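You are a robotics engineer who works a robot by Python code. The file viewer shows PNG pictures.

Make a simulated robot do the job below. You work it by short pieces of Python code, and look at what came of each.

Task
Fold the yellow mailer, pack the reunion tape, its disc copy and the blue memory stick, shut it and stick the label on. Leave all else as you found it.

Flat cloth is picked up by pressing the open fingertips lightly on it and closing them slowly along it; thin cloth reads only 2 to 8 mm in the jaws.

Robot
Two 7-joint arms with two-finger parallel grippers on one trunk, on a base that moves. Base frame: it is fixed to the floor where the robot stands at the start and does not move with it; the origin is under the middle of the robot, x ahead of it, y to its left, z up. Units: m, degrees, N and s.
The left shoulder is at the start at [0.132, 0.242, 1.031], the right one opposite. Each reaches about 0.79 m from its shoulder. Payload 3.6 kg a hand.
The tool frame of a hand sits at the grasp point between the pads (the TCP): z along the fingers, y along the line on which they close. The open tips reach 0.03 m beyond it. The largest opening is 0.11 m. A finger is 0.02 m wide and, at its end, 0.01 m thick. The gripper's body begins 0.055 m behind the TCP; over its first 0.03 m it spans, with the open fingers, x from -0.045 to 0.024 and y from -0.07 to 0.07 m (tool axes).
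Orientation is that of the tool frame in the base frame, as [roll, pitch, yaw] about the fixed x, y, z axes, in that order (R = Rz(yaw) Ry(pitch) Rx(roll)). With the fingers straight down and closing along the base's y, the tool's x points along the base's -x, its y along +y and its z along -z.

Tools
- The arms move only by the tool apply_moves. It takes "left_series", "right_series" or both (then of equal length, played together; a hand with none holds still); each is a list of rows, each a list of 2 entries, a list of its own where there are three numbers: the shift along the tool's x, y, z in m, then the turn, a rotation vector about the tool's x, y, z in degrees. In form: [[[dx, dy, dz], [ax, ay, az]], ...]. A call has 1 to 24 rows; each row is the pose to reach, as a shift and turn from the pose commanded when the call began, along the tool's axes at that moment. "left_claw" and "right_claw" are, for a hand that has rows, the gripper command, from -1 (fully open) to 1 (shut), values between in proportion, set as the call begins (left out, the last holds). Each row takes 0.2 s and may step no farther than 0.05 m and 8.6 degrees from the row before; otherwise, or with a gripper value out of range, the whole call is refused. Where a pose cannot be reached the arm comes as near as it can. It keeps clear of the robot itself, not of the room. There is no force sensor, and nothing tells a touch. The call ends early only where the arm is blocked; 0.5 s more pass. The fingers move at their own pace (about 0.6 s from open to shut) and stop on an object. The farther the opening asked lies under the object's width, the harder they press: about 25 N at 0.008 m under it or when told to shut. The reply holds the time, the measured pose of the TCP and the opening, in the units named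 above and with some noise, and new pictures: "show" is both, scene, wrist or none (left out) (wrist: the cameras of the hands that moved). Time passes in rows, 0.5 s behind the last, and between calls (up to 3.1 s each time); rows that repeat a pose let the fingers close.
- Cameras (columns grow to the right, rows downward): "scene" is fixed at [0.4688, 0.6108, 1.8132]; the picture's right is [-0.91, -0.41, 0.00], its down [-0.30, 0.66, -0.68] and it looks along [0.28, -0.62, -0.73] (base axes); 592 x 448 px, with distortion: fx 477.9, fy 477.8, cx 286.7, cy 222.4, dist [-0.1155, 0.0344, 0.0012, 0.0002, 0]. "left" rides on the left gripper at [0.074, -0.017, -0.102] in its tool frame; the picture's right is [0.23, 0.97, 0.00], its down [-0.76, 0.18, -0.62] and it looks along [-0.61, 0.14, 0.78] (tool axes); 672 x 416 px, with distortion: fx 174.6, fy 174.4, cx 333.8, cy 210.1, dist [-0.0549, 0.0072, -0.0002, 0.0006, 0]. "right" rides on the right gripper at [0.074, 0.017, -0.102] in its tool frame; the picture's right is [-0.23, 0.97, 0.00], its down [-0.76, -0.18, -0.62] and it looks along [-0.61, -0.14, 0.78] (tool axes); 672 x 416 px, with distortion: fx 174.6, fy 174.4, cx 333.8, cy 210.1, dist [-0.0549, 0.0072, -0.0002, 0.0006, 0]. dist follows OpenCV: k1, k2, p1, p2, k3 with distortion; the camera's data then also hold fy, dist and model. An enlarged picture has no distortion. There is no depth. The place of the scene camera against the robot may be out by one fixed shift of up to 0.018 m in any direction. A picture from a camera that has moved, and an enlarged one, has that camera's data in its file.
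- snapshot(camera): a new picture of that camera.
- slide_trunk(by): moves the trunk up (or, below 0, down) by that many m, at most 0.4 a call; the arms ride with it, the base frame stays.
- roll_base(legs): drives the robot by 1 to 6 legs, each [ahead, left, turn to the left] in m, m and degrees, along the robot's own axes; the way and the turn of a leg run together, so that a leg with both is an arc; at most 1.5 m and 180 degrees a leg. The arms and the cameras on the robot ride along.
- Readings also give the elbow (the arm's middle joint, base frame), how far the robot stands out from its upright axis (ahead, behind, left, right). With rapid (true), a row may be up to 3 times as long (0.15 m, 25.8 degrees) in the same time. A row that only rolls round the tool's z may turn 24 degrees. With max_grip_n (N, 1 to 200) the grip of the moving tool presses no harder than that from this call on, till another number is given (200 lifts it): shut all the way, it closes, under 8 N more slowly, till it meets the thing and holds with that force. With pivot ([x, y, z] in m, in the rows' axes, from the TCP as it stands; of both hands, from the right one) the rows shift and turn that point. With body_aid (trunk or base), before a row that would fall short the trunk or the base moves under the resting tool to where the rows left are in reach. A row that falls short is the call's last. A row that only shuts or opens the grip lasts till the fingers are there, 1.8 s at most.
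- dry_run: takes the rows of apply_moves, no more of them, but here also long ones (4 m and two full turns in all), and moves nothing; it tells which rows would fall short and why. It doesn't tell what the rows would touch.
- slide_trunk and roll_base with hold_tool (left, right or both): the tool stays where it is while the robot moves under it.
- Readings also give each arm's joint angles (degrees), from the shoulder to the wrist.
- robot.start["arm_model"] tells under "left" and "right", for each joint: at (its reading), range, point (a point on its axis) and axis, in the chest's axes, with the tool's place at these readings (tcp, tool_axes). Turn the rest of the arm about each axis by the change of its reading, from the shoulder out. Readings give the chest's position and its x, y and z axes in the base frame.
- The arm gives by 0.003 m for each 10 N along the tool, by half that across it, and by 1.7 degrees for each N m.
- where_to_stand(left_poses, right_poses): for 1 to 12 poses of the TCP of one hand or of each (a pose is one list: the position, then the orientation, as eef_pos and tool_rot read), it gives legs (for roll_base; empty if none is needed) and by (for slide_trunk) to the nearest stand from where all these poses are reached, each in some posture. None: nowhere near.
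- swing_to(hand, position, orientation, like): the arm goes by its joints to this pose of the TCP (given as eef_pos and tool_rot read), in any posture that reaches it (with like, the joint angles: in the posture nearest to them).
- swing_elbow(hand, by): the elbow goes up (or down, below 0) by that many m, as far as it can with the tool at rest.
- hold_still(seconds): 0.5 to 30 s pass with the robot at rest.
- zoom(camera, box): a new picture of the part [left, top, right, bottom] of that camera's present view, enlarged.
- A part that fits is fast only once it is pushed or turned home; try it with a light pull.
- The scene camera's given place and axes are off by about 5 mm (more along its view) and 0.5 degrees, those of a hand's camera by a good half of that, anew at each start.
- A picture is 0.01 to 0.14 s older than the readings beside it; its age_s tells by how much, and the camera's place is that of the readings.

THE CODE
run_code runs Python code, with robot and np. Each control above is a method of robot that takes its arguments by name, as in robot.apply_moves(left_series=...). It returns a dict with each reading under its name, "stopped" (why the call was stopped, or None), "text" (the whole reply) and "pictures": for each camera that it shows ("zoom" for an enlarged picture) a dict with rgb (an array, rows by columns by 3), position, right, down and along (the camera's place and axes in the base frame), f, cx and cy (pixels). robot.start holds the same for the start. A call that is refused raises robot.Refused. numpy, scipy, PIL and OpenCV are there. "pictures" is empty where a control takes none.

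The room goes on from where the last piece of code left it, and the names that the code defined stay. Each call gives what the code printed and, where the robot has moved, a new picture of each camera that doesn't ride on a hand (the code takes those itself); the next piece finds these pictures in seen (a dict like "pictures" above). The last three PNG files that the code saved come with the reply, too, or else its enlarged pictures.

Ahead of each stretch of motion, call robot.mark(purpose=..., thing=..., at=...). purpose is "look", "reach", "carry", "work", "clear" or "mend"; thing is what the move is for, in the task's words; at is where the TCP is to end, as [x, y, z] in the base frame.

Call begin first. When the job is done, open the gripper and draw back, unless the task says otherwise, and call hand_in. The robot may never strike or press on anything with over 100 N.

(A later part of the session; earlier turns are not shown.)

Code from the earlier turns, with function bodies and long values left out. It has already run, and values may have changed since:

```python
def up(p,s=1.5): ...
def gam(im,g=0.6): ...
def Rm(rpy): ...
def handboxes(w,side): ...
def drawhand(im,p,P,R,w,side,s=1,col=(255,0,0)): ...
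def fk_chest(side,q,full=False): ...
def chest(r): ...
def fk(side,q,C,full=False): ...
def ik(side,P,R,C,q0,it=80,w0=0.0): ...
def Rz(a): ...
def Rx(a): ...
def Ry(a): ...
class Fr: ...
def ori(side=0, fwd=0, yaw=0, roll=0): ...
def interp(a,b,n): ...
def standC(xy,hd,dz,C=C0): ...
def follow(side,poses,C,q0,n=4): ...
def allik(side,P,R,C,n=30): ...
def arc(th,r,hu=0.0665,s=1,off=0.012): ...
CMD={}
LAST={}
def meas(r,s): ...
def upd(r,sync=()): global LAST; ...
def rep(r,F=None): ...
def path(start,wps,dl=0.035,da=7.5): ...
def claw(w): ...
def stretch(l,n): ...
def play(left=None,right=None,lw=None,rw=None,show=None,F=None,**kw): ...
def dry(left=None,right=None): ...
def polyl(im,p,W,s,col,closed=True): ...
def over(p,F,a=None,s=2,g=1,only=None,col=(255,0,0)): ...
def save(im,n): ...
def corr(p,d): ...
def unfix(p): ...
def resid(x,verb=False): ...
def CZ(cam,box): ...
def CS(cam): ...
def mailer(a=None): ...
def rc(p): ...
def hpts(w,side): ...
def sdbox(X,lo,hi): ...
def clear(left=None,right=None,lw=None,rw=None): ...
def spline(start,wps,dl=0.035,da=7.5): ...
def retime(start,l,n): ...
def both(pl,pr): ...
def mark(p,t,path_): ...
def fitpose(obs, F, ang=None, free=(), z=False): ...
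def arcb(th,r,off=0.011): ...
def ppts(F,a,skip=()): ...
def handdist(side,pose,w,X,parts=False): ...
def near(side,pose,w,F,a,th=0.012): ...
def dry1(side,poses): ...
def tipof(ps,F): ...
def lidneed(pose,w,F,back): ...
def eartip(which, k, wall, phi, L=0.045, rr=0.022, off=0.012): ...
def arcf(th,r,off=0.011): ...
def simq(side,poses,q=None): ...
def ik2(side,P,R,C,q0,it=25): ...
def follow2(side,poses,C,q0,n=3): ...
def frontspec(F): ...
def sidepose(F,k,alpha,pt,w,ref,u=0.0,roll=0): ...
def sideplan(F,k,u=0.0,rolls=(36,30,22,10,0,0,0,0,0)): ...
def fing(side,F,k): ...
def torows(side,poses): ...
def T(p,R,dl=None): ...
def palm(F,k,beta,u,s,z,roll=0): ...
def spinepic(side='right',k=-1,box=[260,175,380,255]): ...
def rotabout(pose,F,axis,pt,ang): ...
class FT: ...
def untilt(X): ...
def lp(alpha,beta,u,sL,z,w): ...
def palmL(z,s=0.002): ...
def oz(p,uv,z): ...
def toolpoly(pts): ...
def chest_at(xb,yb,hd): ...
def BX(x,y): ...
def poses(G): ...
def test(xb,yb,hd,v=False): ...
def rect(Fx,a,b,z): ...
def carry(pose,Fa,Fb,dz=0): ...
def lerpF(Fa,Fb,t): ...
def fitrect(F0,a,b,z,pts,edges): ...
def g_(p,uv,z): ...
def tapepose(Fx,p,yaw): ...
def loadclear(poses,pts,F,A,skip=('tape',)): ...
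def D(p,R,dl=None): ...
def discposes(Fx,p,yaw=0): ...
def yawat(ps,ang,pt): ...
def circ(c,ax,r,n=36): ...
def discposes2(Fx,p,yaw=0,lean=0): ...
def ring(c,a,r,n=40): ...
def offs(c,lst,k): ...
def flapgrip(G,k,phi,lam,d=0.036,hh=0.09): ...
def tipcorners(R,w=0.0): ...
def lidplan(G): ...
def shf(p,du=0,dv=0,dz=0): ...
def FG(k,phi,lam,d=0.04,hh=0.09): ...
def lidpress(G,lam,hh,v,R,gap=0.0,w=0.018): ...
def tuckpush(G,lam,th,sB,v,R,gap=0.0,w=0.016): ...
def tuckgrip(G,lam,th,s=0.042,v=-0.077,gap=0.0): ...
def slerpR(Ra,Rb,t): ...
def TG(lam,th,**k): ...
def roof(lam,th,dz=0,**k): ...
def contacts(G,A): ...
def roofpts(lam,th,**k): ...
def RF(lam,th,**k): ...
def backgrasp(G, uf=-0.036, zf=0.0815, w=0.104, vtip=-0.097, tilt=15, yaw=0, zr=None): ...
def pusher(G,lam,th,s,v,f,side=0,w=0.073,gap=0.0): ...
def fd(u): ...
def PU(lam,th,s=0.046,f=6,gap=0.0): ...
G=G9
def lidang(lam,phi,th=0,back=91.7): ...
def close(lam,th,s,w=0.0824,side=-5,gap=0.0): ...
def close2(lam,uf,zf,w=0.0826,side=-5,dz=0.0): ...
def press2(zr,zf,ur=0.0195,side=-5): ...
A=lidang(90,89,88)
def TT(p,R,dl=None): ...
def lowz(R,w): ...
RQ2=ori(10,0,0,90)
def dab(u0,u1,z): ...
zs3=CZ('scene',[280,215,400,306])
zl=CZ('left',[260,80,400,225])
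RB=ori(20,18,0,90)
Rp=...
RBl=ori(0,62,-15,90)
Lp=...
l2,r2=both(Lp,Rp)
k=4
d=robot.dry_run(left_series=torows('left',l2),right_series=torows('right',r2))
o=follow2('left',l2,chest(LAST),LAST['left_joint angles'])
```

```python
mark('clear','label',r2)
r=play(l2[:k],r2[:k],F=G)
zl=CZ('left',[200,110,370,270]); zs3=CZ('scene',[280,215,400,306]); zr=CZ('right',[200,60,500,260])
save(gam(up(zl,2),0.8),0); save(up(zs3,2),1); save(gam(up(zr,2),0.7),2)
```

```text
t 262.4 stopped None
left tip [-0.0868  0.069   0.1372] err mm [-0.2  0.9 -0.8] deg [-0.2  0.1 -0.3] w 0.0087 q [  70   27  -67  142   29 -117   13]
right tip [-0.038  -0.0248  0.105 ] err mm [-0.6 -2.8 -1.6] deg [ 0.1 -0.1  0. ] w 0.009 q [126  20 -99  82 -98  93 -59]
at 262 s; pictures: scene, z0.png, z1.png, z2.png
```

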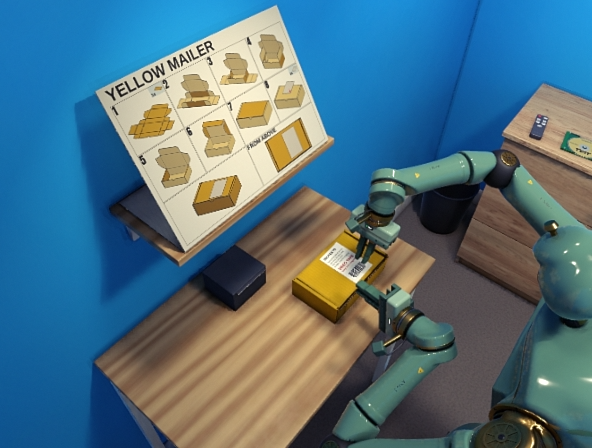

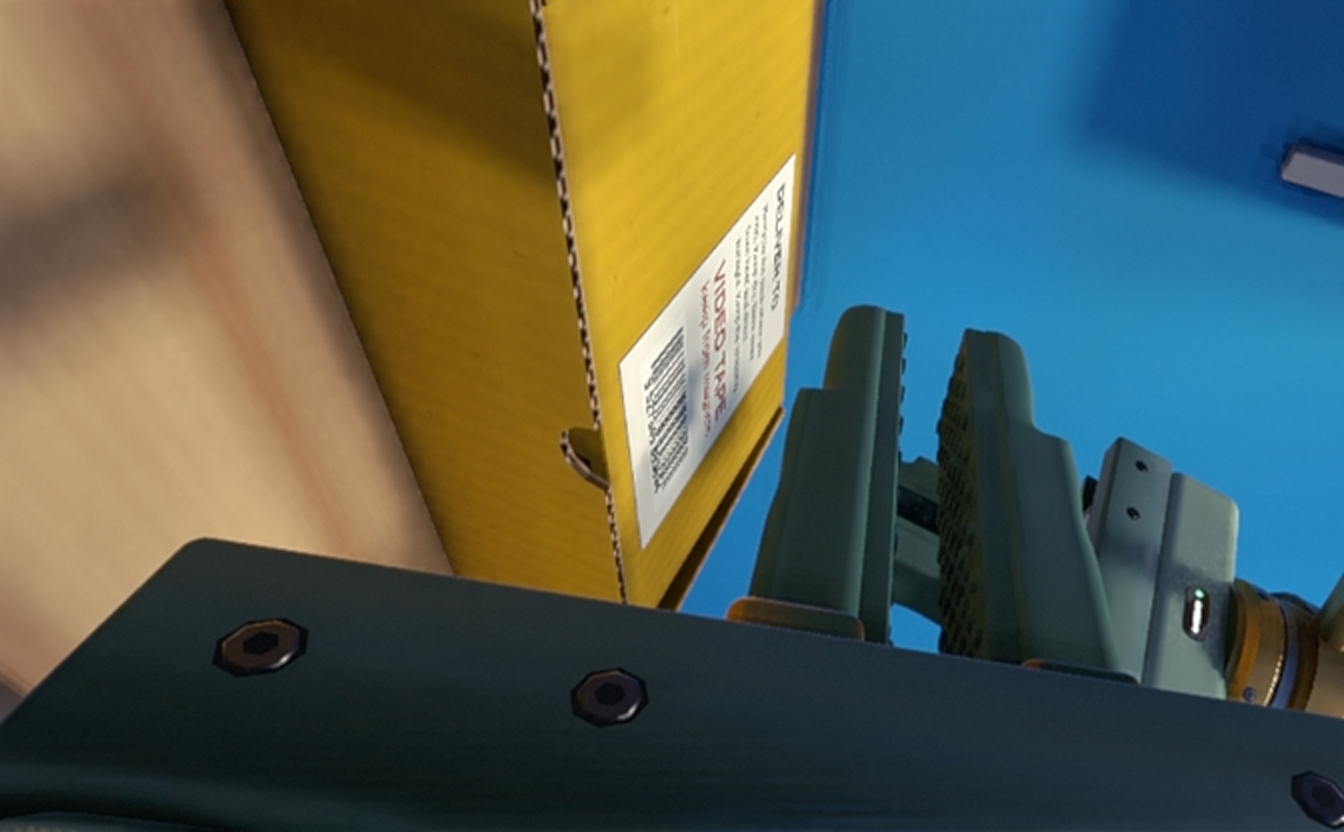

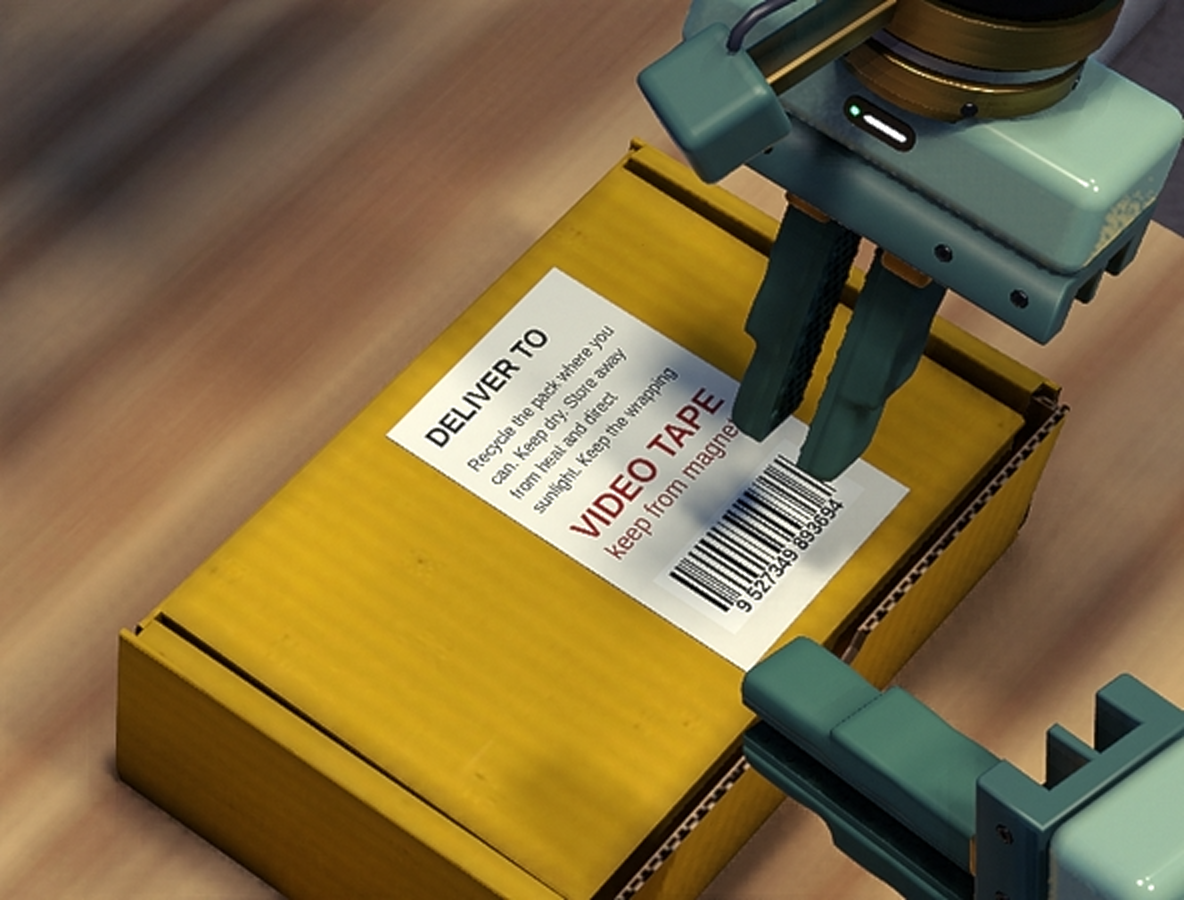

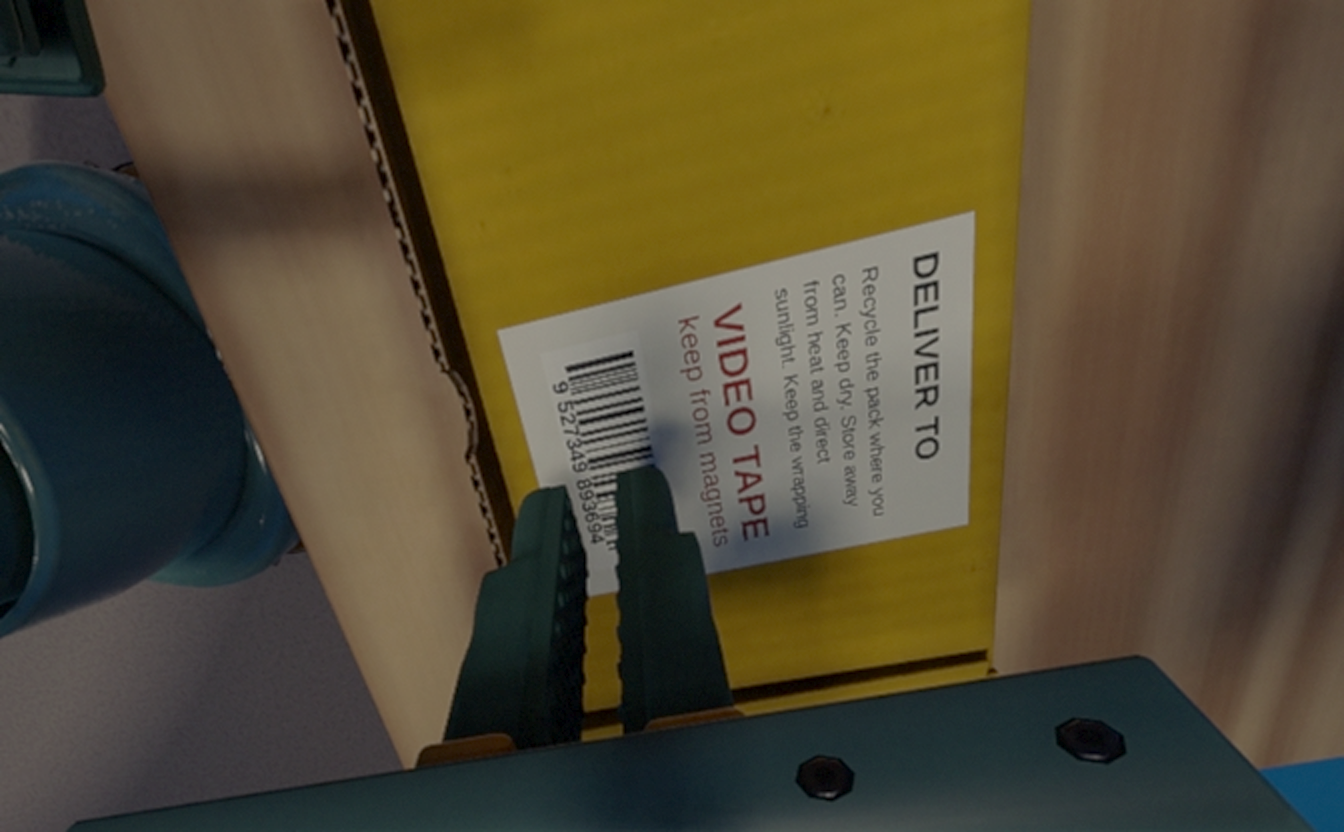

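```python
mark('clear','yellow mailer',r2)
r=play(l2[k:],r2[k:],lw=0.11,rw=0.11,F=G)
ps=CS('scene'); zs4=CZ('scene',[280,222,410,325]); pr=CS('right')
for nm,uv in (('RL',(386,436)),('RR',(554,267)),('FR',(909,489))): print(nm,np.round(G.b(oz(zs3,uv,0.066)),4))
s0=robot.start['pictures']['scene']['rgb']
save(np.hstack([s0,ps['rgb']]),0); save(up(zs4,2),1); save(gam(up(pr,2),0.7),2)
```

```text
t 264.7 stopped None
left tip [-0.0091  0.2556  0.1804] err mm [0.1 1.1 0.2] deg [-0.2 -0.4  0.1] w 0.1096 q [ 78  65 -48 133  58 -76 -13]
right tip [-0.0588 -0.1318  0.2094] err mm [ 0.8 -2.  -0.6] deg [ 0.   0.2 -0.1] w 0.1097 q [135  46 -92 102 -99  90 -62]
RL [0.0569 0.0162 0.066 ]
RR [ 0.0574 -0.0597  0.066 ]
FR [-0.0578 -0.0569  0.066 ]
at 265 s; pictures: scene, z0.png, z1.png, z2.png
```

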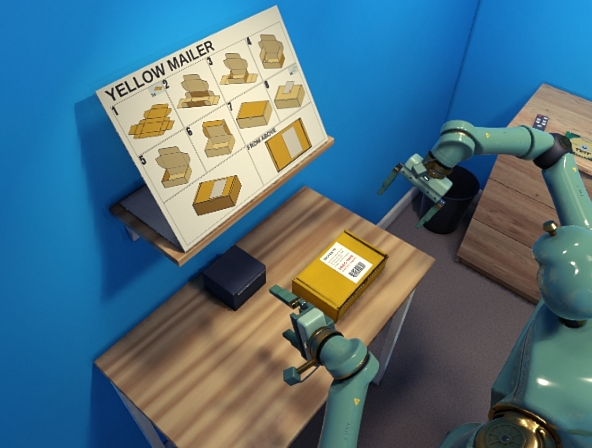

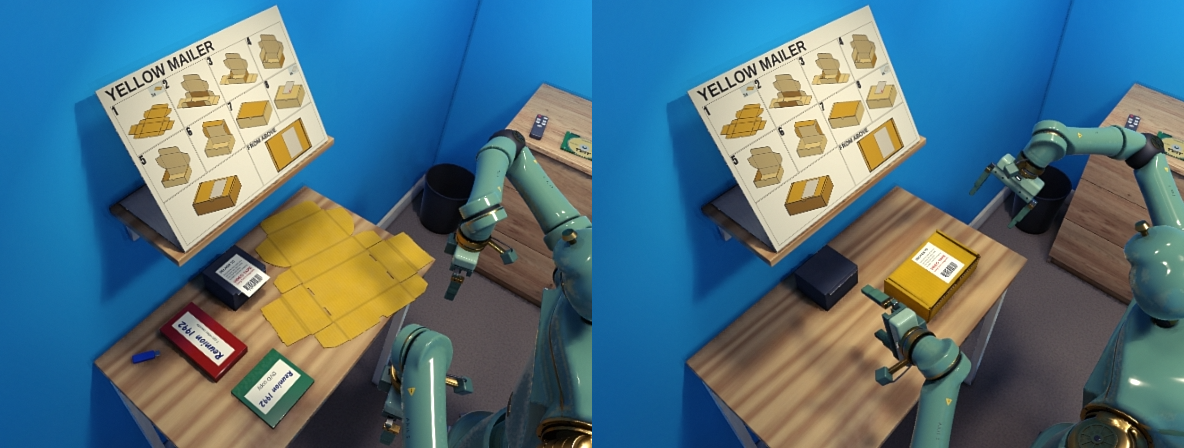

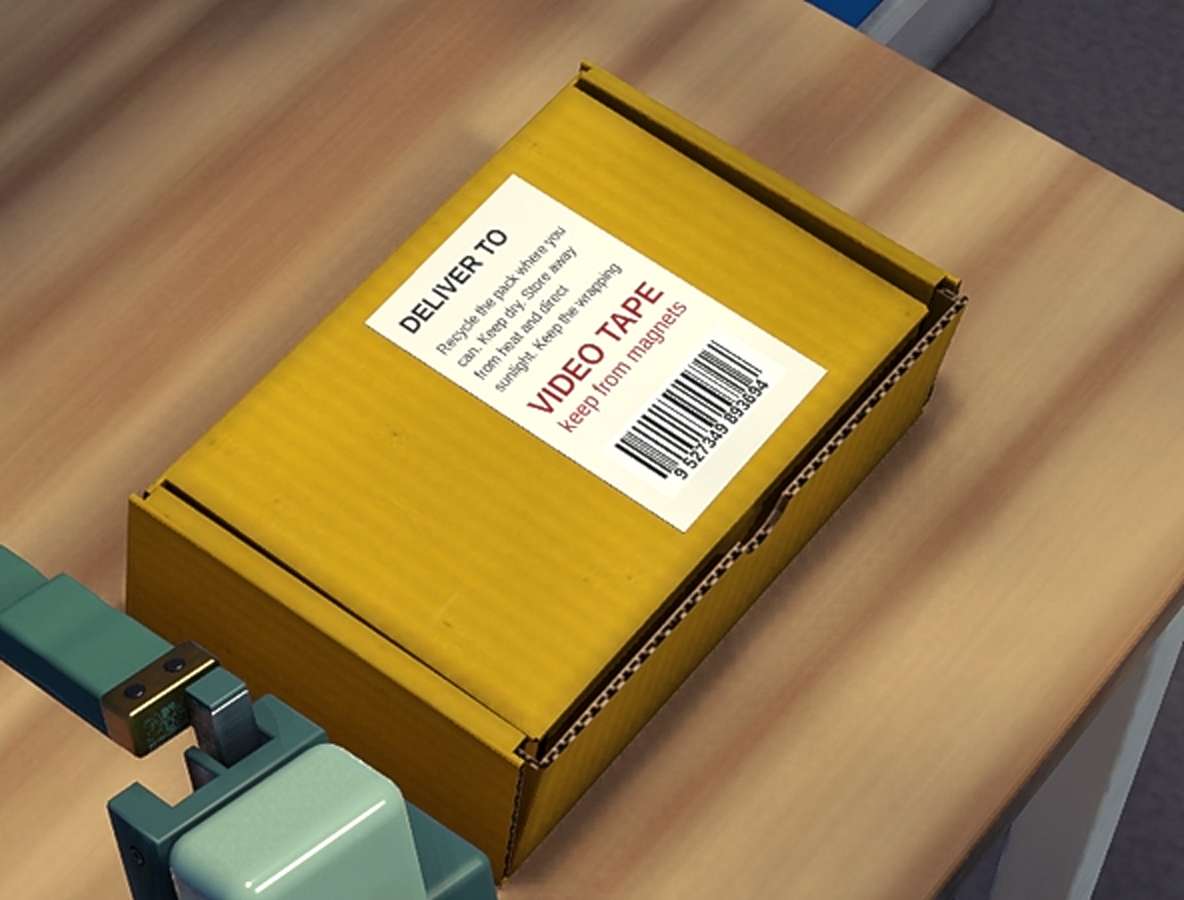

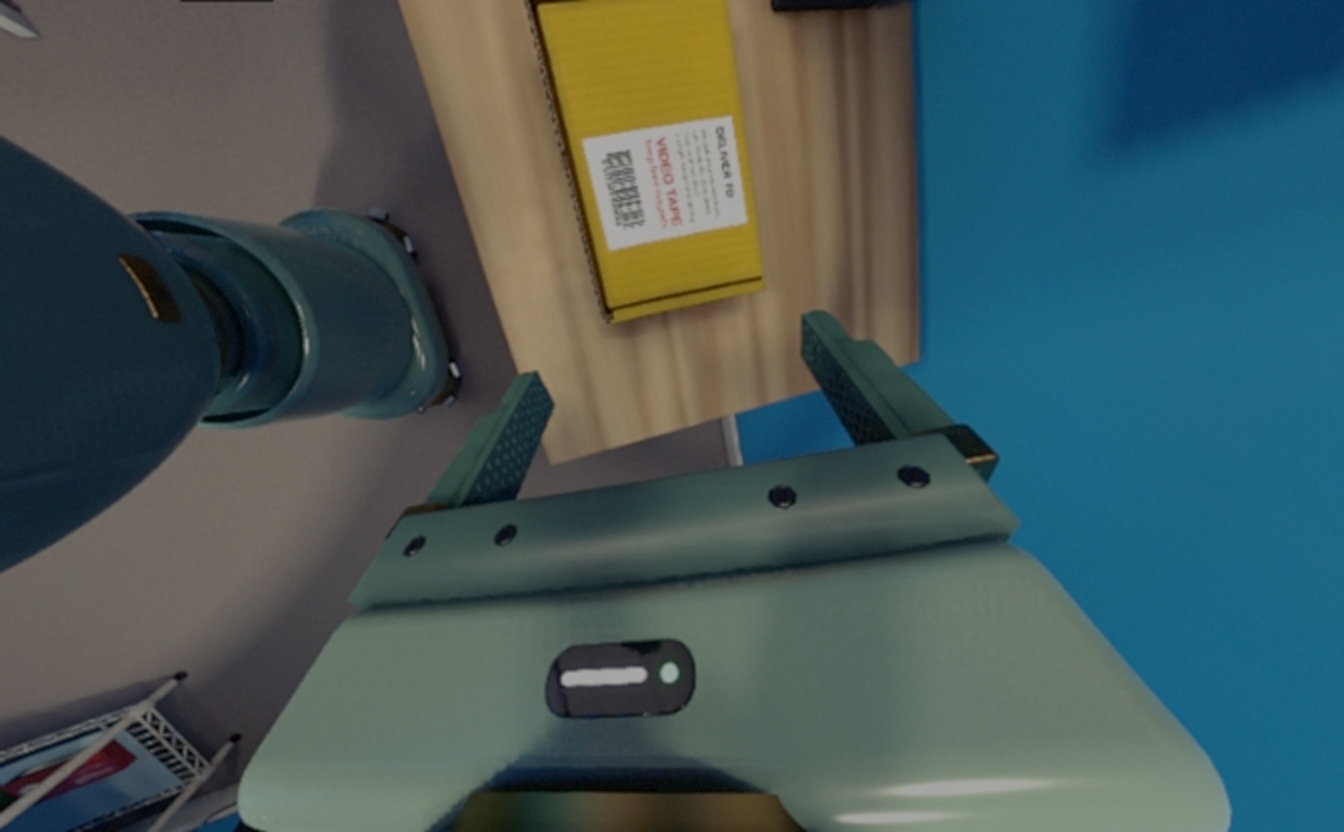

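Request:
hand_in()

```text
Handed in.
```

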